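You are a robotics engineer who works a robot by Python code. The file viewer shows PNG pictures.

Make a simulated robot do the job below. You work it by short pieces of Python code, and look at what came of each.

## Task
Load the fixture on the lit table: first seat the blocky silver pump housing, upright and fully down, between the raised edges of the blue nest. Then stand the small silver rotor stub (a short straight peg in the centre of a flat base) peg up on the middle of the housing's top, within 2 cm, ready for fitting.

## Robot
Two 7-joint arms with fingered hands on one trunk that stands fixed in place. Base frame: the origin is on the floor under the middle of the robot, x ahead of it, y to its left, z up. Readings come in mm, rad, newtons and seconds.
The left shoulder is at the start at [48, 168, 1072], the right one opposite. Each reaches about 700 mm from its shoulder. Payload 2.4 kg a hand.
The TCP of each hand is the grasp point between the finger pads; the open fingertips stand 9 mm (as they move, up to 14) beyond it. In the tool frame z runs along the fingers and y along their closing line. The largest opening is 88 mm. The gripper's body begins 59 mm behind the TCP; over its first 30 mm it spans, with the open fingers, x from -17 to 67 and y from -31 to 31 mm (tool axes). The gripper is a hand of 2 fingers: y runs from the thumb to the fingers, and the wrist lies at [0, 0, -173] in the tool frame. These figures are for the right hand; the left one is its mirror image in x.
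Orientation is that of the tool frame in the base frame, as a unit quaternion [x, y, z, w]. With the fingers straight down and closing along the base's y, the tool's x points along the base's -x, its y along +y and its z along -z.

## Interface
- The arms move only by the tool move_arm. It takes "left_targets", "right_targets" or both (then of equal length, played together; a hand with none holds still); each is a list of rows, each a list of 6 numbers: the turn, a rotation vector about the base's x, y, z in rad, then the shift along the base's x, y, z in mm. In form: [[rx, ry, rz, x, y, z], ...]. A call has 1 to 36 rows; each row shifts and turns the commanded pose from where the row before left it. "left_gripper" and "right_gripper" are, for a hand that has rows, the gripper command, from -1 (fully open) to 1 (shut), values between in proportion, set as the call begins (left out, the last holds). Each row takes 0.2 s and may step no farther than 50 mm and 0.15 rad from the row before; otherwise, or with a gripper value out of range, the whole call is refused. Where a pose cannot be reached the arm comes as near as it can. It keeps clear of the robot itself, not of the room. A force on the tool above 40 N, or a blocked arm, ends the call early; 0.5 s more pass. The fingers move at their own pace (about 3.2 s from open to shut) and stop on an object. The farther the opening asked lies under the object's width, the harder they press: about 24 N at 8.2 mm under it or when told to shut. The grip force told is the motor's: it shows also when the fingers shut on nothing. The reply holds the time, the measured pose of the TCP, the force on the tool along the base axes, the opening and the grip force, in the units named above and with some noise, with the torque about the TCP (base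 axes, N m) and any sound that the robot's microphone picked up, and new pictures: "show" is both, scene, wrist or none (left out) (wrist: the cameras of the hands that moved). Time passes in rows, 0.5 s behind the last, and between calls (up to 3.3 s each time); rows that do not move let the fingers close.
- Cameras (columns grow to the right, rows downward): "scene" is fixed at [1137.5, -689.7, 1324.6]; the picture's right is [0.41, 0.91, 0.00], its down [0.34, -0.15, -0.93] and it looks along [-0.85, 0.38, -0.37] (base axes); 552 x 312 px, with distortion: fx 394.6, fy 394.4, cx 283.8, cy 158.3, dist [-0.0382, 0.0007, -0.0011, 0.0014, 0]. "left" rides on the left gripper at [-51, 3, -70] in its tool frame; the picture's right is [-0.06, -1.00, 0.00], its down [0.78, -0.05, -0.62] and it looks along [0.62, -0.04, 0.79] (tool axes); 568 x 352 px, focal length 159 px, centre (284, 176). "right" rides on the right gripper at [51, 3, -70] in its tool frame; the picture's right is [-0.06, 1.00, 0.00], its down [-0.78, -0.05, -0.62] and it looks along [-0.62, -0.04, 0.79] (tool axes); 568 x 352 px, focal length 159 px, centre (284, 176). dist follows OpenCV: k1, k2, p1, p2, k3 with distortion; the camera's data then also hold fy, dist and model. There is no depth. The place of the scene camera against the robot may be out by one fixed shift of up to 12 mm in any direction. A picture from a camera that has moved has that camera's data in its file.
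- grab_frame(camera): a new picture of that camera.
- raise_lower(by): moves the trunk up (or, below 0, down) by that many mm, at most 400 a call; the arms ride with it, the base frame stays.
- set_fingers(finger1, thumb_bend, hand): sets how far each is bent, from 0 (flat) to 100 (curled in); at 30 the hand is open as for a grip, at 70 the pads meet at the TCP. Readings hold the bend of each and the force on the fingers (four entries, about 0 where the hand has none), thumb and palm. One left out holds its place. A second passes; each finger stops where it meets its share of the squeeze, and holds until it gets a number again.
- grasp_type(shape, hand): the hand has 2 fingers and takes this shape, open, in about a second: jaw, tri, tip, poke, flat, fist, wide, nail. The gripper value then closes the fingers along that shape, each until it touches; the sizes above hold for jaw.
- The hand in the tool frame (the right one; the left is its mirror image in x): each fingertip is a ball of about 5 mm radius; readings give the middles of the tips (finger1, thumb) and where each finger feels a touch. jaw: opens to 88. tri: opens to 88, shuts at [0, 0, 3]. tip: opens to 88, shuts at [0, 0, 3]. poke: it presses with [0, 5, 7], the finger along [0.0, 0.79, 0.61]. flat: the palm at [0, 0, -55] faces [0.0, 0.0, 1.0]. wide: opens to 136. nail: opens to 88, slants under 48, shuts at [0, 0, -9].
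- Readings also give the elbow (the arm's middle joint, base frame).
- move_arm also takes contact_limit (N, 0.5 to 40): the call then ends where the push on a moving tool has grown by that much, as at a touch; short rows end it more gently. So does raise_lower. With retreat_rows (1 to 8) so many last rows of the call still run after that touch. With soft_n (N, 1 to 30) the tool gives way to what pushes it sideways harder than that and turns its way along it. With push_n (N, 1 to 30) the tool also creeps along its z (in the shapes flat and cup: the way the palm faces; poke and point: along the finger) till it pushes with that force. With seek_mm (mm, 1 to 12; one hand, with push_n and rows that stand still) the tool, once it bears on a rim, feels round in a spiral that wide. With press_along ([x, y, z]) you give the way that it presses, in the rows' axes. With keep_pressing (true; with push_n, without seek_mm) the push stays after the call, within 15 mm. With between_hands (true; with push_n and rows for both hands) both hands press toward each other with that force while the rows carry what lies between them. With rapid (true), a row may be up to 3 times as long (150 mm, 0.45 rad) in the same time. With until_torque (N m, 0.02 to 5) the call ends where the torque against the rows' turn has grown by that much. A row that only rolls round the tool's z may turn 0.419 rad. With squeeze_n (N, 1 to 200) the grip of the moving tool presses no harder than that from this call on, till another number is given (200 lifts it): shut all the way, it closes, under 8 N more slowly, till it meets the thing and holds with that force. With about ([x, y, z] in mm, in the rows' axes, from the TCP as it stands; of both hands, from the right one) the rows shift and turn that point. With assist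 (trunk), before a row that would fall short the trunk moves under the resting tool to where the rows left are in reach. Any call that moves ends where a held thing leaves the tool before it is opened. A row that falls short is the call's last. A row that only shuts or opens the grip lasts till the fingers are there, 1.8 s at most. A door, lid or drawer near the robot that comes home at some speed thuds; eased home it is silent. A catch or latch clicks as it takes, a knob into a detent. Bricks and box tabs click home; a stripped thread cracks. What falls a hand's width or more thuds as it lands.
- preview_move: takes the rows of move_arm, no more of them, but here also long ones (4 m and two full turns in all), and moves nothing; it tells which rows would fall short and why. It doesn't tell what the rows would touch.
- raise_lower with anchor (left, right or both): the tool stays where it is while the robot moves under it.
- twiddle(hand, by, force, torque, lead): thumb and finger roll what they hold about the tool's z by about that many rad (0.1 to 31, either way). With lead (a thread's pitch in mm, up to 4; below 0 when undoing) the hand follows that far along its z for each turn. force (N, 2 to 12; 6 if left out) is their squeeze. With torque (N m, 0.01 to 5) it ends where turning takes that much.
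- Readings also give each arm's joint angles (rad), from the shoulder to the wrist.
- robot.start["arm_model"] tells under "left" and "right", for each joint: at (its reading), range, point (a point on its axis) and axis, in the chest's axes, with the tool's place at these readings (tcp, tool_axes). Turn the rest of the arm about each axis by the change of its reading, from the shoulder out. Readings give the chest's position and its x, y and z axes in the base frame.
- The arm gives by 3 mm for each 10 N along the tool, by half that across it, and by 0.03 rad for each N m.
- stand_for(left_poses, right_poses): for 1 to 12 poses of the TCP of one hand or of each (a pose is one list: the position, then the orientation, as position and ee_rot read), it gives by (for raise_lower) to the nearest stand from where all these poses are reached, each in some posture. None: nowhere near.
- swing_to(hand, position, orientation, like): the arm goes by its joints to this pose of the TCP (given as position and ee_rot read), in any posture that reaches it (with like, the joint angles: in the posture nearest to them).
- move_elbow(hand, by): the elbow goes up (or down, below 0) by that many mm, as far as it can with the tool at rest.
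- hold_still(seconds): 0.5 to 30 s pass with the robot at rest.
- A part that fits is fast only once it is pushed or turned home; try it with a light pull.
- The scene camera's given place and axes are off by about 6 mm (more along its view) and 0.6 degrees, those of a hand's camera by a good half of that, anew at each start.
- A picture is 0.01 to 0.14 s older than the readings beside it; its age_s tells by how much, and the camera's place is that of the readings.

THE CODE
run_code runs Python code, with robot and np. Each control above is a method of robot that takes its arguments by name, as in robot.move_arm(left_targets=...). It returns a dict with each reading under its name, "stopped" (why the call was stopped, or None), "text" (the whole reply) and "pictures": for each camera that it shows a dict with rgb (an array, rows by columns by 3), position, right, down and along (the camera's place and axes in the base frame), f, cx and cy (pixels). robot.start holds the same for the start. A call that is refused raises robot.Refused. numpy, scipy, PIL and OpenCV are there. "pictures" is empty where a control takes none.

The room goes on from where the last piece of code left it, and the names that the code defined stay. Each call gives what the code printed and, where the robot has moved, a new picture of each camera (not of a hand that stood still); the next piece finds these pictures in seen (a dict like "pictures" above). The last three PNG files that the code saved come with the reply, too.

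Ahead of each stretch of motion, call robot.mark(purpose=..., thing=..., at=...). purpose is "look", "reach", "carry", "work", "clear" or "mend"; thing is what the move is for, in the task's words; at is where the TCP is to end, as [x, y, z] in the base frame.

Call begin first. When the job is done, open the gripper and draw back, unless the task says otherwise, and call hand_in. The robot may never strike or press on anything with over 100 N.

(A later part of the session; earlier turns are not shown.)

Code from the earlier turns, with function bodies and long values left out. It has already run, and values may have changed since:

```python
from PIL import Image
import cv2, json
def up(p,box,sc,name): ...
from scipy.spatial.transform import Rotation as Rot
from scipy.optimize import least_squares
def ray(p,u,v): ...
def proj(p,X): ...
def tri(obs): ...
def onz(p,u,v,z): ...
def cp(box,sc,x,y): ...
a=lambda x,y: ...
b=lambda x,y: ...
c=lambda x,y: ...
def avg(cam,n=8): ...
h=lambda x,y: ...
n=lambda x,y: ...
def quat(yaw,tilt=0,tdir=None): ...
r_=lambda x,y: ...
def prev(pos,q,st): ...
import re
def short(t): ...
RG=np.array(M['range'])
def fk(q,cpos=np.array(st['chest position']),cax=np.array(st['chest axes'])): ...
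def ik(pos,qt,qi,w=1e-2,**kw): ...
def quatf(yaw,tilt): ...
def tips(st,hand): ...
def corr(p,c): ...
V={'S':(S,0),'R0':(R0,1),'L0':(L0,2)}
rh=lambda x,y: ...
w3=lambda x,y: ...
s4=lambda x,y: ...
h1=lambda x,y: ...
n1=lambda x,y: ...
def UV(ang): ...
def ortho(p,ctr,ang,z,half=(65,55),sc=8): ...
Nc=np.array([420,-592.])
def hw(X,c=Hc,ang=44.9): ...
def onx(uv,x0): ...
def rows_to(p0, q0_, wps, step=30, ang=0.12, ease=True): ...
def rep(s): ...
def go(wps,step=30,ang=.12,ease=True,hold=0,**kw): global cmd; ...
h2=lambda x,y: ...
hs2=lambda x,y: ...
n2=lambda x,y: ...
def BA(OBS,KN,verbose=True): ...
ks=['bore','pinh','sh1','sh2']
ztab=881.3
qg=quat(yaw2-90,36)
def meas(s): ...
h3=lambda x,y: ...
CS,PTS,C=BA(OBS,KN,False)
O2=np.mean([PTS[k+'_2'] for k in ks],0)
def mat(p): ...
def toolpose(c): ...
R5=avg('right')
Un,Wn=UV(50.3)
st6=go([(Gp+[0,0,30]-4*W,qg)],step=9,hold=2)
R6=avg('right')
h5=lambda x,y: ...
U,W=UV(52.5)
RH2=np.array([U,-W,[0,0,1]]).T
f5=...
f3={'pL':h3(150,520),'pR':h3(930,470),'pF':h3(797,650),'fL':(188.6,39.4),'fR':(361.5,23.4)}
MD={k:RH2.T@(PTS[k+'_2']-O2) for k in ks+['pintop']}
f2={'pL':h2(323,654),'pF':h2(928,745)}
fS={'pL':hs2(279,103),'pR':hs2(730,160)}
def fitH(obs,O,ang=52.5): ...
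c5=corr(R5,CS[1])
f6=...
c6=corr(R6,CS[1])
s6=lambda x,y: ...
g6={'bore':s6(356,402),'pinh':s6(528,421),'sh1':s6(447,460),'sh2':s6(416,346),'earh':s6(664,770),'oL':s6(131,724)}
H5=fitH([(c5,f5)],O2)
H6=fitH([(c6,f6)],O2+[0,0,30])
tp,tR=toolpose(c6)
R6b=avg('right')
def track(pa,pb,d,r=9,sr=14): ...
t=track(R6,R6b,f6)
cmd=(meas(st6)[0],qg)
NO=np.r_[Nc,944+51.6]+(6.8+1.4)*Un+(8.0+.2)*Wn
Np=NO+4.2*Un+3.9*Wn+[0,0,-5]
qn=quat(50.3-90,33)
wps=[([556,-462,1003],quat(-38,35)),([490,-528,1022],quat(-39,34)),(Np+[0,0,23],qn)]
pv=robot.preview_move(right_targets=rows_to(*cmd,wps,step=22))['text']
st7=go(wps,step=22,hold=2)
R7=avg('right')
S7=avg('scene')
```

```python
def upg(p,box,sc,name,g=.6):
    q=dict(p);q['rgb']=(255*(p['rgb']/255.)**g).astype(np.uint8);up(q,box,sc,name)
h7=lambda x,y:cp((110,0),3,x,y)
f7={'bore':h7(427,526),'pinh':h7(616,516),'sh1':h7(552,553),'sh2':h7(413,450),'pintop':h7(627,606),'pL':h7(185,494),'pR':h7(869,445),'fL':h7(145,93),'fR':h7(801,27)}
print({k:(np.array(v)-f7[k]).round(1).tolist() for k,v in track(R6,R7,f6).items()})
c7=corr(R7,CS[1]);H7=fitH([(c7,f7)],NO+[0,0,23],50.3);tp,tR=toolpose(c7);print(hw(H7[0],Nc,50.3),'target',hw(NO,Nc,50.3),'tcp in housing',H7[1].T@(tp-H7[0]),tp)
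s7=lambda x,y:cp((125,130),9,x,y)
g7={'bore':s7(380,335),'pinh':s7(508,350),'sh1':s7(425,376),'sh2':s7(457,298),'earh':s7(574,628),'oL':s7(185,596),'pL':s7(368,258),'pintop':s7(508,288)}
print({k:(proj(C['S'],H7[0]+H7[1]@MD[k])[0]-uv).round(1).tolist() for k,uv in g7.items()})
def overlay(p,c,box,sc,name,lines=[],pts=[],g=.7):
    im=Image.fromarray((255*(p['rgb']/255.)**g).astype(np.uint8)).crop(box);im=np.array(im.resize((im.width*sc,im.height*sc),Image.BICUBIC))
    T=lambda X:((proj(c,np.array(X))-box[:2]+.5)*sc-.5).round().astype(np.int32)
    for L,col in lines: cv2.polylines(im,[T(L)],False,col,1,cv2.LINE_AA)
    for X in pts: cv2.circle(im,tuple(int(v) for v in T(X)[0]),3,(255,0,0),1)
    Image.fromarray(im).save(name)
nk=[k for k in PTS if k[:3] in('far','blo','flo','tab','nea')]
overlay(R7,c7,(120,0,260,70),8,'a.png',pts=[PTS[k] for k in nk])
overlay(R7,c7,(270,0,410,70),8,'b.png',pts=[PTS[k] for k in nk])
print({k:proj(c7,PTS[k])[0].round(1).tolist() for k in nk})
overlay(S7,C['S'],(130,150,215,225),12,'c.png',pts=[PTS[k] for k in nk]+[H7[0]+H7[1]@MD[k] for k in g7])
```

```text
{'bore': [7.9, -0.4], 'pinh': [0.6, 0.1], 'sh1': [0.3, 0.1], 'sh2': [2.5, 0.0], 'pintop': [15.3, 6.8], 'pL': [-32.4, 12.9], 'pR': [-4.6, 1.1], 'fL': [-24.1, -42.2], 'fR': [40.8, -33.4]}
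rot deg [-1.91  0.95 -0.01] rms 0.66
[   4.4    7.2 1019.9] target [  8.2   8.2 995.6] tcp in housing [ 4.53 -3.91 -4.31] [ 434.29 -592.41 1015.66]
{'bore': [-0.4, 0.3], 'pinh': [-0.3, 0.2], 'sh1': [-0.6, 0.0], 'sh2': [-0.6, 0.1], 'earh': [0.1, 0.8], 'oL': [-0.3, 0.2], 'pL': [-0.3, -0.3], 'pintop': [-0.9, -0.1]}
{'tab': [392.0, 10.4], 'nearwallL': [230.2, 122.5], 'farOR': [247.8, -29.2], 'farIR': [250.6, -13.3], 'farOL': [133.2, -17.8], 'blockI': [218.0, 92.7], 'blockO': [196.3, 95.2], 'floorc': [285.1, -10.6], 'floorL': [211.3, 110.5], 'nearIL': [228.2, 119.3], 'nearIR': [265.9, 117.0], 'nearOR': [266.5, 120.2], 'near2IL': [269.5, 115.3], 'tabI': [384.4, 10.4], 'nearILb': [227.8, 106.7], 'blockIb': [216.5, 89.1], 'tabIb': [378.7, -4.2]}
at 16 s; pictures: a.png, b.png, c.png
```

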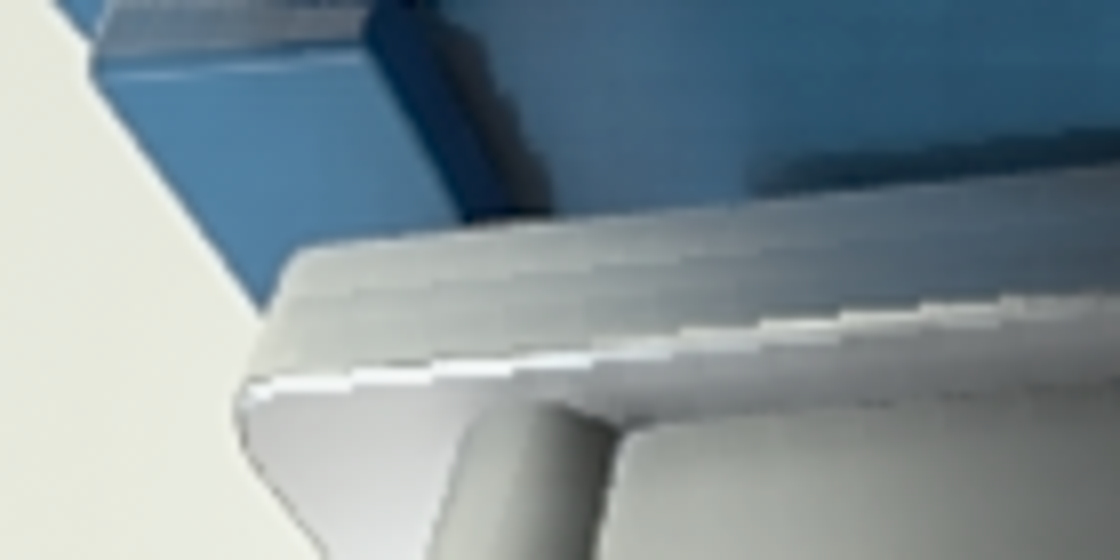

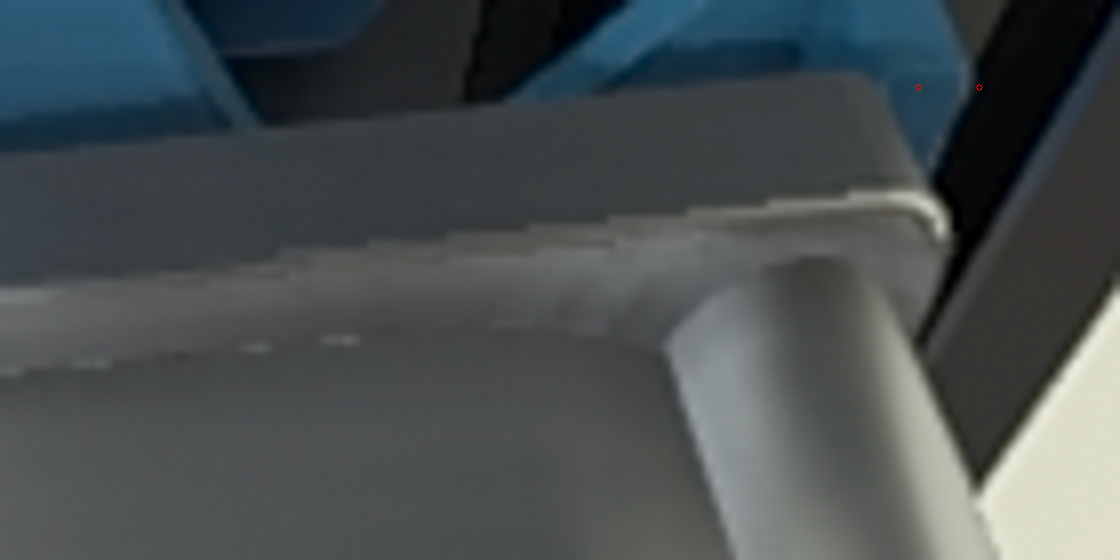

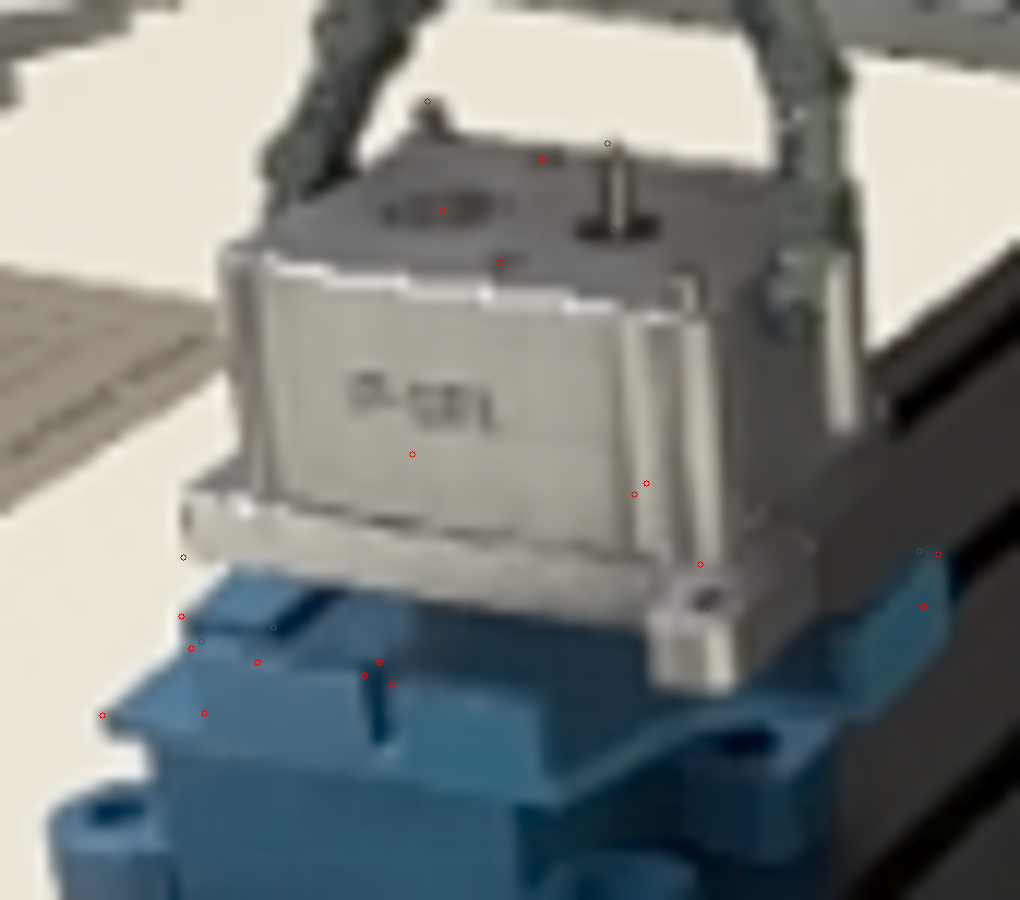

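```python
ka=lambda x,y:cp((120,0),8,x,y);kb=lambda x,y:cp((270,0),8,x,y)
N=lambda X:hw(X,Nc,50.3).tolist()
print('block top inner',[N(onz(c7,*ka(*p),949.6)) for p in [(365,45),(465,220)]],'outer',[N(onz(c7,*ka(*p),949.6)) for p in [(90,72),(262,312)]])
print('block base',[N(onz(c7,*ka(*p),944)) for p in [(425,30),(520,210)]])
print('tab',[N(onz(c7,*kb(*p),954.6)) for p in [(972,68),(900,70),(932,175)]])
fl=[[-47.7,32.9,-51.6],[-47.7,-32.5,-51.6],[45,32.9,-51.6],[45,0,-51.6],[38,-32.5,-51.6],[46.6,-8,-51.6],[55,-15,-51.6],[45,-49,-51.6]]
print('flange',[N(H7[0]+H7[1]@np.array(p)) for p in fl])
print('tab near end',[N(onz(C['S'],*n(*p),954.6)) for p in [(830,288),(848,295)]],'wall2',[N(onz(C['S'],*n(*p),955)) for p in [(558,365),(548,375)]])
print('R5 flange sides',[(H5[1].T@(onz(c5,*h5(*p),H5[0][2]-43.3)-H5[0])).round(1).tolist() for p in [(48,195),(62,220),(140,315),(1084,112),(1062,165),(500,143)]])
print('R3 flange sides',[(RH2.T@(onz(C['R3'],*h3(*p),O2[2]-43.3)-O2)).round(1).tolist() for p in [(22,85),(105,218),(938,15),(922,62),(500,35)]])
```

```text
block top inner [[-42.7, -23.6, 949.6], [-42.6, -15.5, 949.6]] outer [[-58.6, -23.5, 949.6], [-58.9, -11.6, 949.6]]
block base [[-41.8, -21.6, 944.0], [-41.8, -12.9, 944.0]]
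tab [[57.2, -18.2, 954.6], [53.1, -18.4, 954.6], [57.6, -13.3, 954.6]]
flange [[-44.2, -24.0, 968.0], [-44.2, 41.4, 970.2], [48.5, -23.9, 966.5], [48.5, 9.0, 967.6], [41.5, 41.4, 968.8], [50.1, 16.9, 967.8], [58.5, 23.9, 967.9], [48.5, 57.9, 969.2]]
tab near end [[52.5, 5.3, 954.6], [56.7, 6.9, 954.6]] wall2 [[20.4, 42.7, 955.0], [20.4, 46.2, 955.0]]
R5 flange sides [[-49.2, 30.1, -43.4], [-49.9, 27.8, -43.3], [-50.6, 17.1, -43.3], [45.4, 30.2, -43.6], [46.2, 25.8, -43.5], [-6.1, 31.4, -43.5]]
R3 flange sides [[-48.2, 30.2, -43.3], [-48.9, 13.7, -43.3], [45.2, 29.6, -43.3], [45.6, 25.0, -43.3], [1.6, 31.3, -43.3]]
at 16 s; pictures: none, as the robot has not moved
```

```python
cmd=(meas(st7)[0],qn)
qn2=(Rot.from_rotvec(np.radians(1.9)*Un+np.radians(.9)*Wn)*Rot.from_quat(qn)).as_quat()
p1=cmd[0]+2.9*Un
robot.mark(purpose='carry',thing='pump housing',at=(p1+[0,0,-25]).tolist())
st8=go([(p1+[0,0,-6],qn2),(p1+[0,0,-28],qn2)],step=2.2,ease=False,hold=2,contact_limit=9)
R8=avg('right');S8=avg('scene')
up(R8,(90,0,490,230),3,'a.png');upg(S8,(130,155,215,235),12,'c.png',.7)
```

```text
clock: 19.4
right_position: [437.6, -588.0, 990.9]
right_ee_rot: [0.331, 0.905, -0.084, 0.255]
right_wrist_force: [0.5, -0.2, -3.5]
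right_mean force: [-0.16, -1.75, 1.26]
right_ft_torque: [0.08, -0.08, 0.01]
right_finger_gap: 80.1
right_grip_force: 24.3
right_shape: jaw
right_bend: [37.0, 33.0]
right_finger forces: [24.3, 0.0, 0.1, 0.1, 25.5, 0.0]
right_fingertips: [[-0.1, 41.3, 3.8], [0.0, -46.2, 3.9]]
right_touch: [[-0.4, 40.5, 4.3], [-0.5, -42.6, -5.2]]
right_joint angles: [1.691, 1.309, -1.264, 0.988, 1.223, -1.311, -1.215]
right_elbow: [141.9, -421.2, 1080.9]
right joints allow a turn about the tool's z of: [4.189, -1.745]
trunk travel left (down, up): [-303.0, 546.0]
chest position: [31.9, -3.1, 1074.2]
chest axes: [[0.9933, 0.0003, -0.1159], [0.0, 1.0, 0.0027], [0.1159, -0.0027, 0.9933]]
stopped in row 16 (right hand): the force on the tool changed by as much as was asked; the commanded pose now lies on the row's line, as far along as the tool got
stopped stopped in row 16 (right hand): the force on the tool changed by as much as was asked; the commanded pose now lies on the row's line, as far along as the tool got
cmd (array([ 437.6, -588. ,  990.9]), array([ 0.33,  0.91, -0.08,  0.26]))
at 19 s; pictures: scene, right, a.png, c.png
```

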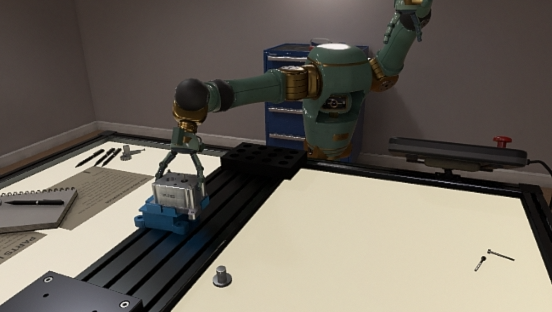

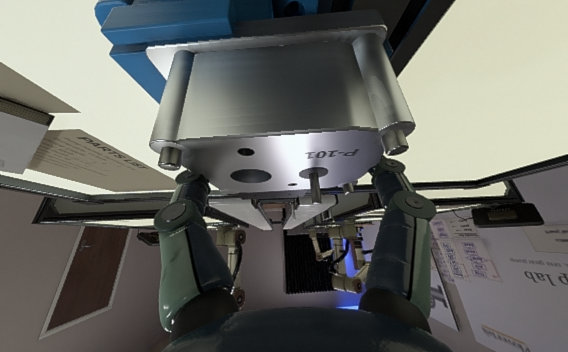

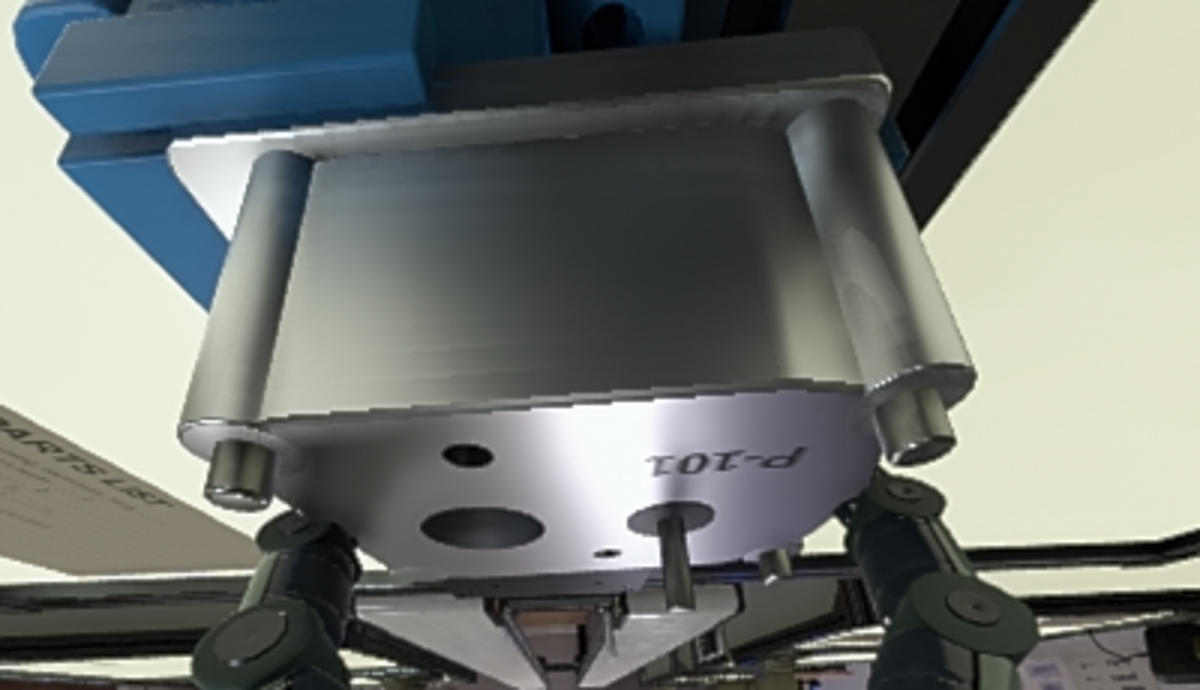

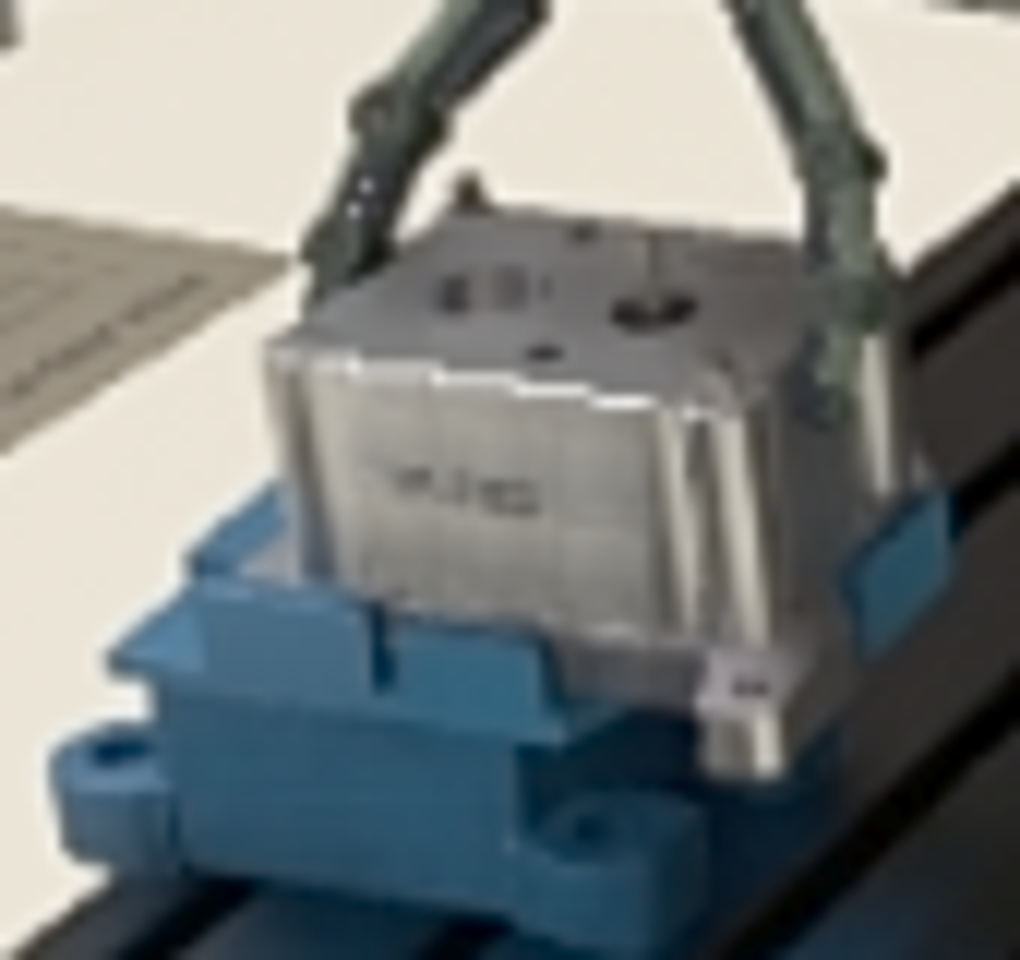

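```python
h8=lambda x,y:cp((90,0),3,x,y)
f8={'bore':h8(482,527),'pinh':h8(671,519),'sh1':h8(607,553),'sh2':h8(467,454),'pintop':h8(682,607),'pL':h8(238,498),'pR':h8(923,451),'fR':h8(856,28)}
c8=corr(R8,CS[1]);H8=fitH([(c8,f8)],NO,50.3);print(N(H8[0]),N(NO))
print('wall top',[N(onz(c8,*h8(*p),952.8)) for p in [(33,92),(68,133),(418,57),(425,100)]])
s8=lambda x,y:cp((130,155),12,x,y)
g8={'bore':s8(495,292),'pinh':s8(654,310),'sh1':s8(544,352),'sh2':s8(584,235),'earh':s8(750,686),'pL':s8(467,177)}
print({k:(proj(C['S'],H8[0]+H8[1]@MD[k])[0]-uv).round(1).tolist() for k,uv in g8.items()})
print('pendant led',tri([(C['R0'],*w3(918,527)),(C['L0'],*w3(528,205))]),'estop',tri([(C['R0'],*w3(1054,722)),(C['S'],502,138)]))
print('nest foot (rail top)',tri([(C['R1'],*n1(283,177)),(C['R2'],*n2(378,142))]))
az=-34.9;u=np.array([np.cos(np.radians(az)),np.sin(np.radians(az))]);sh=np.array([49,-168.])
def cls(d,tilt,z=901):
    t=prev(list(sh+u*d)+[z],quat(az,tilt),st8)['text']
    if 'every row' in t: return 0
    m=re.search(r'trunk moved by (-?[\d.]+)',t)
    return float(m.group(1)) if m else ('P' if 'no clear' not in t else None)
for tilt in (60,66,72):
    print(tilt,[(d,cls(d,tilt)) for d in range(664,716,4)])
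```

```text
rot deg [ 0.2   0.16 -0.04] rms 0.71
[9.4, 6.0, 995.4] [8.2, 8.2, 995.6]
wall top [[-48.5, -33.0, 952.8], [-48.9, -28.8, 952.8], [-2.9, -32.7, 952.8], [-3.5, -28.7, 952.8]]
{'bore': [-0.2, 0.1], 'pinh': [0.7, 0.1], 'sh1': [0.6, -0.1], 'sh2': [0.5, -0.1], 'earh': [1.3, 0.3], 'pL': [0.6, -0.1]}
pendant led (array([405. , -69.6, 982.4]), [1.3, 1.3]) estop (array([ 585.4,   99.9, 1021. ]), [1.6, 1.6])
nest foot (rail top) (array([ 365.4, -620.5,  900.5]), [0.1, 0.1])
60 [(664, 0), (668, 0), (672, -50.0), (676, -50.0), (680, -50.0), (684, -100.0), (688, -100.0), (692, -150.0), (696, None), (700, None), (704, None), (708, None), (712, None)]
66 [(664, 0), (668, 0), (672, 0), (676, 0), (680, -50.0), (684, -50.0), (688, -50.0), (692, -100.0), (696, -100.0), (700, -150.0), (704, -150.0), (708, None), (712, None)]
72 [(664, 0), (668, 0), (672, 0), (676, 0), (680, 0), (684, -50.0), (688, -50.0), (692, -50.0), (696, -100.0), (700, -100.0), (704, -100.0), (708, -150.0), (712, -150.0)]
at 19 s; pictures: scene
```

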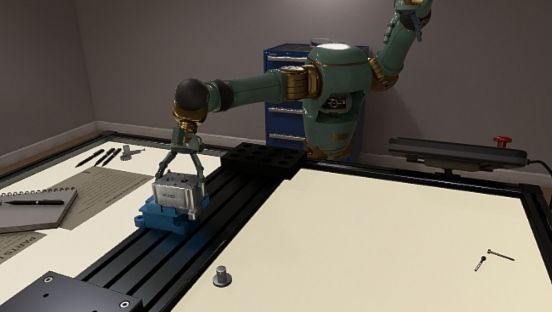

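```python
z8=Rot.from_quat(st8['right_ee_rot']).apply([0,0,1])
pr=meas(st8)[0]-60*z8-1*Un+[0,0,5]
qa,e=ik(pr,qn2,np.array(st8['right_joint angles']));print(qa)
Sg=np.array([616.5,-563.7,903.]);qs=quatf(-36,72);zs=Rot.from_quat(qs).apply([0,0,1])
def chest(by):
    th=0.116-by*0.00055
    return dict(cpos=np.array([32+268*(th-.116),-2,1073.5+by]),cax=Rot.from_euler('y',th).as_matrix().T)
ps=Sg-60*zs+[0,0,20]
HP=np.array([[0,55,9],[0,-55,9],[67,31,-59],[67,-31,-59],[67,0,-89],[0,0,0]])
for q3 in (-2.2,-2.45):
    qb,e=ik(ps+[0,0,88],qs,np.array([2.0,.9,q3,1.0,1.5,-.4,2.6]),w=.5);print(qb,e,fk(qb)[2][3])
    for t in np.linspace(0,1,9):
        p,R,pts=fk(qa+(qb-qa)*t);X=p+HP@R.T;print('  ',[hw(x,Nc,50.3).round().tolist() for x in X[:4]],pts[3].round())
    q=qb
    for t in np.linspace(0,1,5):
        q,e=ik(ps+(Sg-ps)*t,qs,q,w=.3,**chest(-88));print('     ',q,round(e,1),fk(q,**chest(-88))[2][3].round())
```

```text
[ 1.82  1.35 -1.21  1.11  1.17 -1.51 -1.19]
[ 2.07  1.08 -2.17  1.11  0.62 -0.59  2.93] 0.004544034101412834 [ 190.5  -395.97 1111.73]
   [[68.0, -15.0, 1040.0], [-42.0, -15.0, 1039.0], [43.0, -108.0, 1064.0], [-19.0, -108.0, 1063.0]] [ 131. -426. 1092.]
   [[72.0, 26.0, 1046.0], [-27.0, -16.0, 1022.0], [83.0, -71.0, 1059.0], [27.0, -94.0, 1045.0]] [ 140. -423. 1093.]
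   [[70.0, 57.0, 1056.0], [-1.0, -10.0, 1006.0], [112.0, -31.0, 1063.0], [72.0, -69.0, 1034.0]] [ 149. -419. 1095.]
   [[65.0, 78.0, 1068.0], [31.0, 4.0, 993.0], [130.0, 4.0, 1076.0], [111.0, -38.0, 1034.0]] [ 157. -416. 1096.]
   [[60.0, 87.0, 1075.0], [67.0, 23.0, 986.0], [137.0, 29.0, 1094.0], [141.0, -7.0, 1043.0]] [ 165. -412. 1099.]
   [[58.0, 90.0, 1076.0], [105.0, 45.0, 987.0], [137.0, 42.0, 1112.0], [163.0, 17.0, 1062.0]] [ 172. -408. 1101.]
   [[62.0, 89.0, 1067.0], [141.0, 63.0, 996.0], [130.0, 46.0, 1123.0], [175.0, 31.0, 1083.0]] [ 179. -404. 1104.]
   [[72.0, 89.0, 1050.0], [174.0, 76.0, 1011.0], [120.0, 45.0, 1124.0], [178.0, 37.0, 1101.0]] [ 185. -400. 1108.]
   [[89.0, 88.0, 1027.0], [199.0, 81.0, 1027.0], [110.0, 43.0, 1112.0], [172.0, 39.0, 1112.0]] [ 191. -396. 1112.]
      [ 2.14  1.15 -2.15  1.2   0.58 -0.63  2.93] 0.0 [ 189. -405. 1021.]
      [ 2.08  1.09 -2.15  1.08  0.61 -0.56  2.94] 0.0 [ 204. -397. 1018.]
      [ 2.01  1.02 -2.15  0.94  0.65 -0.48  2.93] 0.0 [ 220. -387. 1013.]
      [ 1.94  0.94 -2.16  0.77  0.75 -0.38  2.89] 0.0 [ 239. -373. 1005.]
      [ 1.83  0.83 -2.14  0.5   1.04 -0.27  2.64] 0.0 [ 263. -351.  987.]
[ 2.14  1.05 -2.31  1.11  0.64 -0.56  3.  ] 0.00493807164497032 [ 192.3  -392.9  1121.36]
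   [[68.0, -15.0, 1040.0], [-42.0, -15.0, 1039.0], [43.0, -108.0, 1064.0], [-19.0, -108.0, 1063.0]] [ 131. -426. 1092.]
   [[74.0, 26.0, 1045.0], [-25.0, -15.0, 1022.0], [85.0, -71.0, 1058.0], [29.0, -94.0, 1044.0]] [ 141. -422. 1094.]
   [[73.0, 58.0, 1055.0], [2.0, -9.0, 1005.0], [116.0, -30.0, 1061.0], [75.0, -68.0, 1033.0]] [ 151. -419. 1096.]
   [[69.0, 78.0, 1066.0], [36.0, 5.0, 991.0], [134.0, 5.0, 1074.0], [115.0, -36.0, 1032.0]] [ 159. -414. 1099.]
   [[65.0, 88.0, 1074.0], [73.0, 24.0, 984.0], [142.0, 30.0, 1092.0], [147.0, -6.0, 1042.0]] [ 167. -410. 1102.]
   [[63.0, 90.0, 1075.0], [110.0, 46.0, 986.0], [142.0, 43.0, 1110.0], [168.0, 18.0, 1060.0]] [ 175. -406. 1106.]
   [[66.0, 89.0, 1066.0], [146.0, 64.0, 995.0], [135.0, 46.0, 1122.0], [180.0, 32.0, 1082.0]] [ 181. -402. 1111.]
   [[75.0, 89.0, 1050.0], [176.0, 76.0, 1010.0], [123.0, 45.0, 1123.0], [181.0, 37.0, 1101.0]] [ 187. -397. 1116.]
   [[89.0, 88.0, 1027.0], [199.0, 81.0, 1027.0], [110.0, 43.0, 1112.0], [172.0, 39.0, 1112.0]] [ 192. -393. 1121.]
      [ 2.22  1.12 -2.29  1.2   0.59 -0.61  3.  ] 0.0 [ 191. -402. 1031.]
      [ 2.14  1.07 -2.27  1.08  0.62 -0.54  3.  ] 0.0 [ 205. -395. 1026.]
      [ 2.07  1.   -2.27  0.94  0.66 -0.46  3.  ] 0.0 [ 222. -385. 1020.]
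      [ 1.98  0.92 -2.28  0.77  0.77 -0.36  2.95] 0.0 [ 241. -371. 1010.]
      [ 1.85  0.81 -2.25  0.5   1.09 -0.25  2.68] 0.0 [ 264. -350.  990.]
at 19 s; pictures: none, as the robot has not moved
```

```python
p,R,pts=fk(np.array(st8['right_joint angles']),np.array(st8['chest position']),np.array(st8['chest axes']))
print(pts,st8['right_elbow'],p,st8['right_position'])
L=pts[[1,3,5]]
overlay(S8,C['S'],(165,55,325,190),7,'a.png',lines=[(L,(255,0,0)),(L-[0,0,30],(255,255,0)),(L-[0,0,45],(0,255,255))],pts=list(pts),g=.55)
def ik3(pos,qt,qi,q3,**kw):
    Rt=Rot.from_quat(qt)
    def f(q):
        p,R,_=fk(q,**kw)
        return np.r_[(p-pos),200*(Rot.from_matrix(R)*Rt.inv()).as_rotvec(),20*(q[2]-q3),.01*(q-qi)]
    r=least_squares(f,np.clip(qi,RG[:,0]+1e-3,RG[:,1]-1e-3),bounds=(RG[:,0],RG[:,1]))
    return r.x,np.linalg.norm(r.fun[:6])
for tilt in (70,73,76):
  for by in (-50,-65,-80,-95):
    for q3 in (-1.5,-2.45):
        q,e=ik3(Sg,quatf(-35,tilt),np.array([1.85,.8,q3,.5,1.2,-.25,2.6]),q3,**chest(by));pts=fk(q,**chest(by))[2]
        print(tilt,by,q,round(e,1),pts[3].round(),pts[5].round(),np.linalg.norm(pts[5]-pts[1]).round(1))
```

```text
[[  48.92 -105.   1072.24]
 [  48.89 -169.1  1072.1 ]
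 [  69.84 -247.44 1072.17]
 [ 144.15 -423.5  1080.76]
 [ 208.84 -475.4  1096.72]
 [ 363.26 -530.69 1140.49]
 [ 385.76 -548.33 1093.53]] [141.9, -421.2, 1080.9] [ 434.09 -586.46  992.71] [437.6, -588.0, 990.9]
70 -50 [ 1.56  0.71 -1.5   0.21  1.17 -0.25  2.  ] 3.6 [ 277. -324.  991.] [ 480. -468.  962.] 522.9
70 -50 [ 1.67  0.68 -2.45  0.21  2.08 -0.16  1.98] 3.6 [ 277. -324.  991.] [ 480. -468.  962.] 522.9
70 -65 [ 1.61  0.72 -1.5   0.21  1.21 -0.28  1.94] 0.4 [ 279. -325.  983.] [ 483. -470.  962.] 522.9
70 -65 [ 1.71  0.68 -2.45  0.21  2.13 -0.19  1.9 ] 0.4 [ 279. -325.  983.] [ 483. -470.  962.] 522.9
70 -80 [ 1.64  0.81 -1.5   0.4   0.98 -0.36  2.17] 0.0 [ 266. -346.  976.] [ 483. -471.  962.] 520.5
70 -80 [ 1.84  0.75 -2.45  0.4   1.63 -0.2   2.34] 0.0 [ 271. -340.  994.] [ 483. -471.  962.] 520.5
70 -95 [ 1.68  0.86 -1.5   0.48  0.93 -0.41  2.21] 0.0 [ 261. -354.  968.] [ 483. -471.  962.] 518.1
70 -95 [ 1.92  0.78 -2.45  0.48  1.5  -0.22  2.43] 0.0 [ 267. -347.  993.] [ 483. -471.  962.] 518.1
73 -50 [ 1.54  0.71 -1.5   0.21  1.03 -0.19  2.14] 1.8 [ 276. -324.  986.] [ 479. -468.  954.] 522.9
73 -50 [ 1.65  0.68 -2.45  0.21  1.83 -0.1   2.23] 1.8 [ 276. -324.  986.] [ 479. -468.  954.] 522.9
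73 -65 [ 1.58  0.79 -1.5   0.37  0.83 -0.27  2.34] 0.0 [ 266. -341.  979.] [ 481. -469.  954.] 521.2
73 -65 [ 1.76  0.74 -2.45  0.37  1.25 -0.13  2.74] 0.0 [ 271. -337.  995.] [ 481. -469.  954.] 521.2
73 -80 [ 1.62  0.85 -1.5   0.48  0.76 -0.33  2.4 ] 0.0 [ 259. -353.  972.] [ 481. -469.  954.] 518.1
73 -80 [ 1.86  0.78 -2.45  0.48  1.07 -0.17  2.88] 0.0 [ 266. -346.  997.] [ 481. -469.  954.] 518.1
73 -95 [ 1.66  0.89 -1.5   0.55  0.76 -0.37  2.4 ] 0.0 [ 255. -360.  963.] [ 481. -469.  954.] 515.5
73 -95 [ 1.93  0.81 -2.45  0.55  1.05 -0.2   2.86] 0.0 [ 263. -351.  994.] [ 481. -469.  954.] 515.5
76 -50 [ 1.52  0.71 -1.5   0.21  0.77 -0.14  2.41] 0.6 [ 276. -323.  982.] [ 478. -467.  945.] 522.9
76 -50 [ 1.63  0.68 -2.45  0.21  1.09 -0.06  2.98] 0.6 [ 276. -323.  982.] [ 478. -467.  945.] 522.9
76 -65 [ 1.56  0.82 -1.5   0.43  0.54 -0.25  2.64] 0.0 [ 261. -347.  975.] [ 479. -467.  945.] 519.8
76 -65 [ 1.71  0.71 -2.44  0.3   1.01 -0.09  3.  ] 2.7 [ 275. -331.  983.] [ 481. -469.  945.] 522.4
76 -80 [ 1.6   0.87 -1.5   0.53  0.54 -0.3   2.63] 0.0 [ 254. -357.  968.] [ 479. -467.  945.] 516.4
76 -80 [ 1.8   0.77 -2.38  0.42  0.9  -0.15  3.  ] 4.0 [ 269. -342.  987.] [ 482. -470.  947.] 520.1
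76 -95 [ 1.64  0.91 -1.5   0.59  0.57 -0.35  2.59] 0.0 [ 251. -364.  959.] [ 479. -467.  945.] 513.5
76 -95 [ 1.88  0.82 -2.33  0.53  0.82 -0.21  3.  ] 3.3 [ 262. -353.  987.] [ 481. -469.  947.] 516.1
at 19 s; pictures: a.png
```

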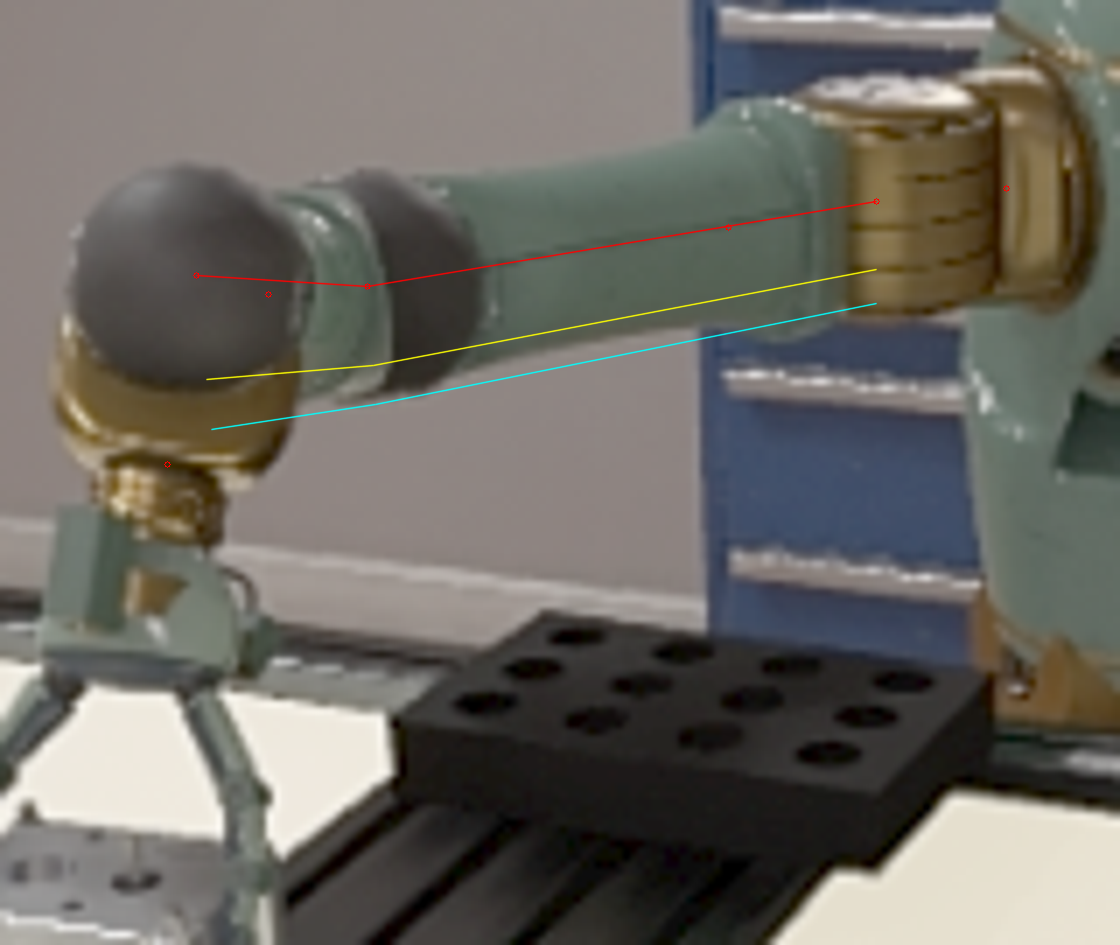

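```python
cmd=(meas(st8)[0],qn2)
pr=cmd[0]-48*z8-1*Un+[0,0,4]
robot.mark(purpose='clear',thing='pump housing',at=pr.tolist())
p1=cmd[0]-1.0*Un
rows=[[0]*6]*2+[[0,0,0]+list(p1-cmd[0])]+rows_to(p1,qn2,[(pr,qn2)],step=11)
st9=robot.move_arm(right_targets=rows,right_gripper=-1);rep(st9);cmd=(meas(st9)[0],qn2)
R9=avg('right');S9=avg('scene')
up(R9,(150,0,420,150),4,'a.png');upg(S9,(130,155,215,235),12,'c.png',.7)
qs=quatf(-35,72);zs=Rot.from_quat(qs).apply([0,0,1])
ps=Sg-42*np.r_[u,0]+[0,0,42];qps=quatf(-30,63)
q=np.array([2.0,.9,-2.4,1.0,1.2,-.5,2.6])
from scipy.spatial.transform import Slerp
for t in np.linspace(0,1,6):
    q,e=ik3(ps+(Sg-ps)*t,Slerp([0,1],Rot.from_quat([qps,qs]))(t).as_quat(),q,-2.4,**chest(-75));print(q,round(e,1),fk(q,**chest(-75))[2][3].round())
def roll(q,a): return (Rot.from_quat(q)*Rot.from_euler('z',a,degrees=True)).as_quat()
wps=[((cmd[0]+ps+[0,0,75])/2+[0,0,22],roll(quat(-35,45),90)),(ps+[0,0,75],qps)]
rows=rows_to(*cmd,wps,ang=.14);print(len(rows),np.linalg.norm(np.array(rows)[:,:3],axis=1).max(),robot.preview_move(right_targets=rows)['text'])
p=cmd[0].copy();R=Rot.from_quat(cmd[1])
for i,r in enumerate(rows):
    p=p+r[3:];R=Rot.from_rotvec(r[:3])*R
    if i%3==0: print(i,[hw(x,Nc,50.3).round().tolist() for x in p+R.apply(HP[:4])])
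```

```text
clock: 23.1
right_position: [417.2, -574.4, 1034.5]
right_ee_rot: [0.331, 0.905, -0.085, 0.255]
right_wrist_force: [0.0, -0.2, 0.2]
right_ft_torque: [0.0, -0.01, 0.0]
right_finger_gap: 87.3
right_grip_force: 0.2
right_shape: jaw
right_bend: [30.0, 31.0]
right_finger forces: [0.0, 0.0, 0.1, 0.1, 0.0, 0.1]
right_fingertips: [[0.1, 49.0, 4.9], [0.7, -49.9, 3.2]]
right_joint angles: [1.778, 1.36, -1.211, 1.114, 1.18, -1.471, -1.185]
right_elbow: [127.1, -427.2, 1088.5]
right joints allow a turn about the tool's z of: [4.189, -1.745]
trunk travel left (down, up): [-303.0, 546.0]
chest position: [31.6, -2.9, 1074.1]
chest axes: [[0.9933, 0.0003, -0.1156], [0.0, 1.0, 0.0022], [0.1156, -0.0022, 0.9933]]
stopped None
[ 2.21  1.01 -2.4   0.94  1.29 -0.43  2.4 ] 0.0 [ 211. -387. 1053.]
[ 2.15  0.98 -2.4   0.89  1.23 -0.38  2.49] 0.0 [ 220. -382. 1047.]
[ 2.08  0.94 -2.4   0.82  1.17 -0.33  2.59] 0.0 [ 230. -376. 1039.]
[ 2.01  0.9  -2.4   0.73  1.12 -0.28  2.68] 0.0 [ 241. -368. 1029.]
[ 1.93  0.84 -2.4   0.61  1.11 -0.23  2.75] 0.0 [ 254. -358. 1016.]
[ 1.82  0.77 -2.4   0.43  1.28 -0.17  2.65] 0.0 [ 269. -342.  995.]
30 0.1323640311447683 every row is in reach
right fingertips at the last pose, as now bent (base frame): [[561.0, -583.0, 1018.0], [610.0, -497.0, 1019.0]]
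0 [[69.0, -5.0, 1030.0], [-41.0, -9.0, 1025.0], [47.0, -98.0, 1053.0], [-15.0, -101.0, 1050.0]]
3 [[76.0, 11.0, 1042.0], [-30.0, -10.0, 1023.0], [67.0, -86.0, 1060.0], [7.0, -97.0, 1049.0]]
6 [[83.0, 32.0, 1056.0], [-11.0, -11.0, 1018.0], [92.0, -65.0, 1072.0], [39.0, -89.0, 1050.0]]
9 [[86.0, 54.0, 1069.0], [17.0, -8.0, 1011.0], [117.0, -38.0, 1086.0], [78.0, -73.0, 1054.0]]
12 [[84.0, 74.0, 1079.0], [51.0, -1.0, 1006.0], [136.0, -6.0, 1103.0], [117.0, -49.0, 1062.0]]
15 [[80.0, 89.0, 1082.0], [90.0, 12.0, 1004.0], [143.0, 23.0, 1120.0], [148.0, -20.0, 1076.0]]
18 [[77.0, 98.0, 1074.0], [127.0, 30.0, 1004.0], [137.0, 45.0, 1132.0], [165.0, 6.0, 1092.0]]
21 [[78.0, 104.0, 1059.0], [158.0, 49.0, 1008.0], [128.0, 60.0, 1132.0], [173.0, 30.0, 1103.0]]
24 [[82.0, 107.0, 1040.0], [180.0, 68.0, 1011.0], [118.0, 69.0, 1124.0], [174.0, 48.0, 1107.0]]
27 [[87.0, 108.0, 1024.0], [194.0, 83.0, 1014.0], [112.0, 73.0, 1113.0], [172.0, 60.0, 1108.0]]
at 23 s; pictures: scene, right, a.png, c.png
```

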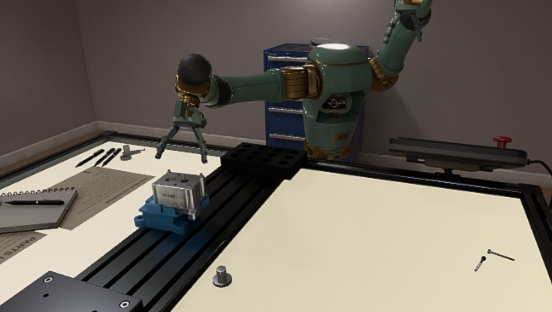

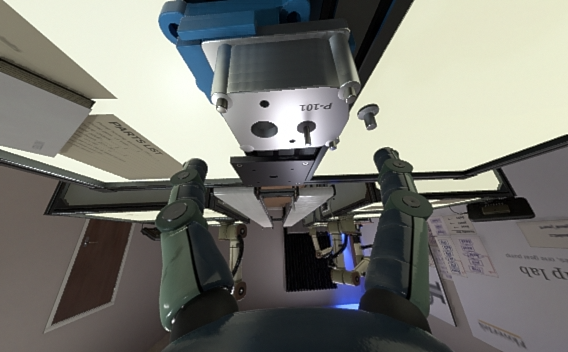

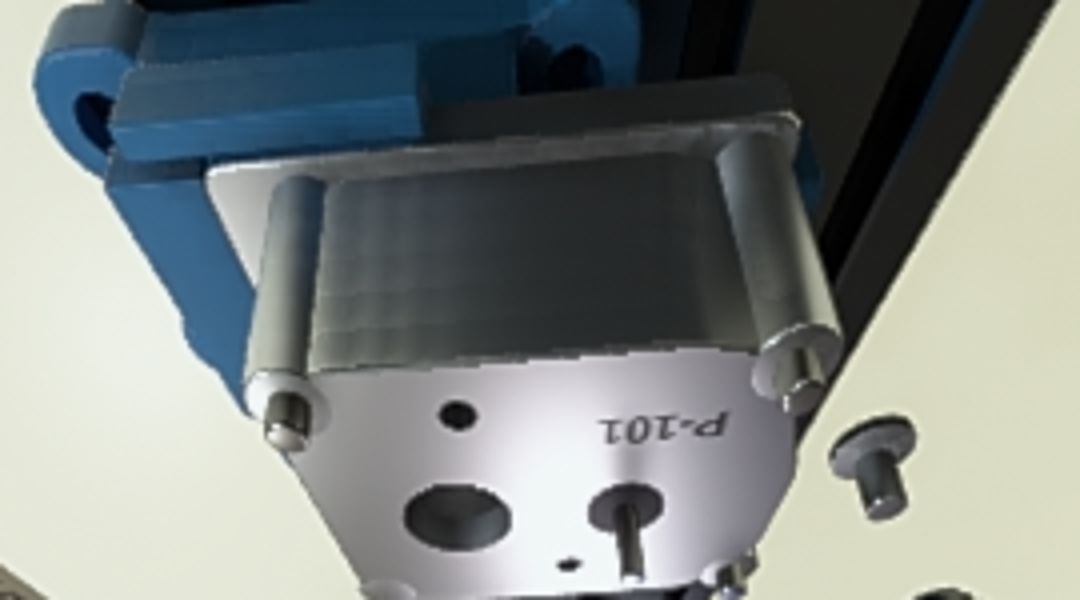

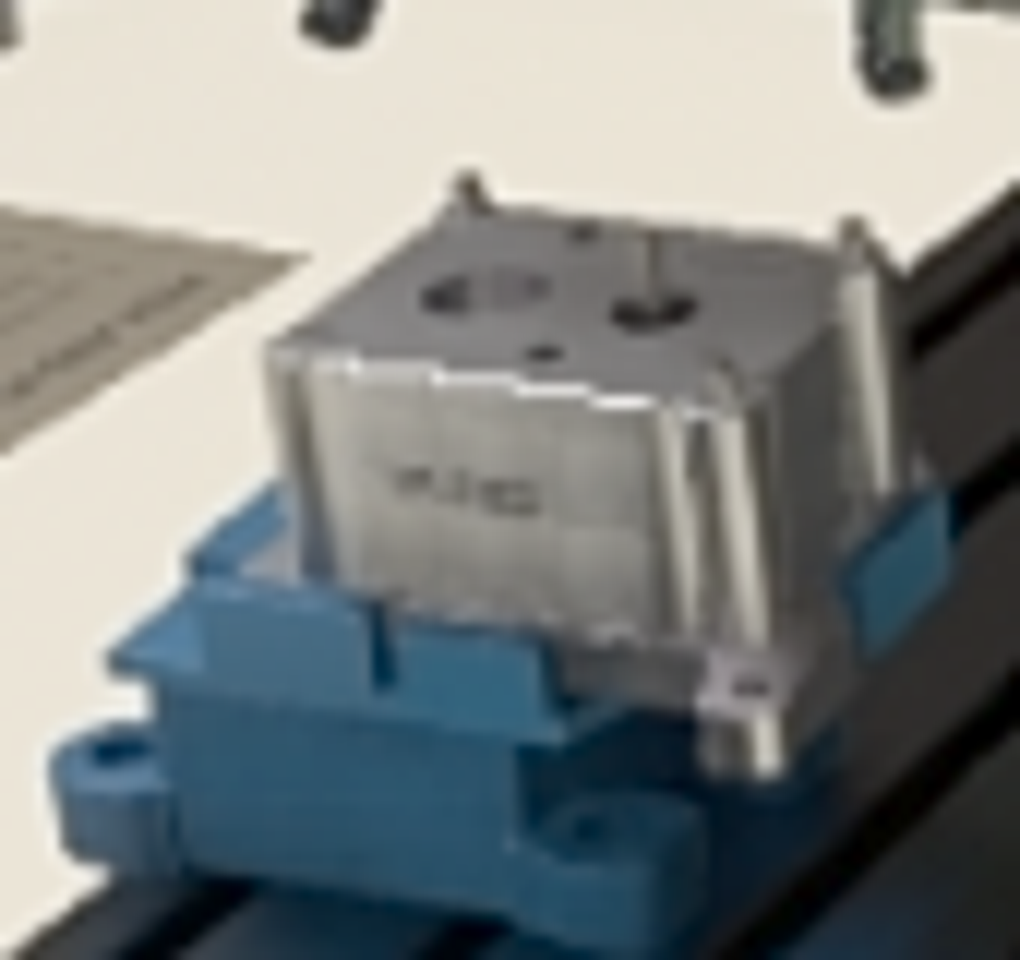

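```python
pe=ps+[0,0,75]
wps=[(cmd[0]*.65+pe*.35+[0,0,30],roll(quat(-37,37),40)),(cmd[0]*.28+pe*.72+[0,0,26],roll(quat(-34,49),105)),(pe,qps)]
rows=rows_to(*cmd,wps,ang=.148);pv=robot.preview_move(right_targets=rows)['text'];print(len(rows),np.linalg.norm(np.array(rows)[:,:3],axis=1).max(),pv)
p=cmd[0].copy();R=Rot.from_quat(cmd[1]);low=2000
for i,r in enumerate(rows):
    p=p+r[3:];R=Rot.from_rotvec(r[:3])*R
    for x in p+R.apply(HP):
        if hw(x,Nc,50.3)[0]<70: low=min(low,x[2])
print('lowest over housing',low);assert low>1020 and 'every row' in pv
robot.mark(purpose='reach',thing='rotor stub',at=Sg.tolist())
st10=go(wps,ang=.148,right_gripper=0.22)
R10=avg('right');S10=avg('scene')
up(R10,(0,0,568,352),2,'a.png')
```

```text
28 0.14204582898870952 every row is in reach
right fingertips at the last pose, as now bent (base frame): [[561.0, -584.0, 1019.0], [609.0, -498.0, 1019.0]]
lowest over housing 1013.0082452398628
Traceback (most recent call last):
  File "code34", line 10, in <module>
    print('lowest over housing',low);assert low>1020 and 'every row' in pv
                                            ^^^^^^^^^^^^^^^^^^^^^^^^^^^^^^
AssertionError
at 23 s; pictures: scene
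```

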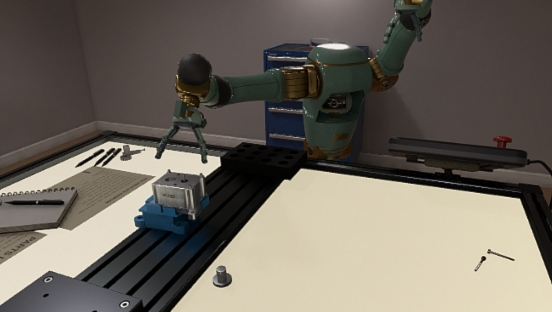

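```python
wps=[(cmd[0]*.65+pe*.35+[0,0,39],roll(quat(-37,37),40)),(cmd[0]*.28+pe*.72+[0,0,35],roll(quat(-34,49),105)),(pe,qps)]
rows=rows_to(*cmd,wps,ang=.148);pv=robot.preview_move(right_targets=rows)['text'];assert 'every row' in pv
robot.mark(purpose='reach',thing='rotor stub',at=Sg.tolist())
st10=go(wps,ang=.148,right_gripper=0.22)
R10=avg('right');S10=avg('scene')
up(R10,(0,0,568,352),2,'a.png')
```

```text
clock: 29.2
right_position: [581.4, -538.2, 1018.9]
right_ee_rot: [0.826, -0.221, 0.502, 0.132]
right_wrist_force: [0.2, -0.6, -1.0]
right_ft_torque: [0.03, 0.01, 0.01]
right_finger_gap: 33.7
right_grip_force: 0.0
right_shape: jaw
right_bend: [54.0, 54.0]
right_finger forces: [0.0, 0.1, 0.0, 0.0, 0.0, 0.1]
right_fingertips: [[-0.3, 22.5, 3.6], [-0.3, -22.8, 2.8]]
right_joint angles: [1.435, 0.997, -0.892, 0.88, 0.777, -0.794, 1.99]
right_elbow: [214.6, -382.8, 1050.4]
right joints allow a turn about the tool's z of: [2.443, -5.236]
trunk travel left (down, up): [-303.0, 546.0]
chest position: [32.1, -2.7, 1074.1]
chest axes: [[0.9932, 0.0002, -0.116], [0.0, 1.0, 0.0019], [0.116, -0.0019, 0.9932]]
stopped None
cmd (array([ 582.05, -539.67, 1020.  ]), array([ 0.82, -0.22,  0.5 ,  0.14]))
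at 29 s; pictures: scene, right, a.png
```

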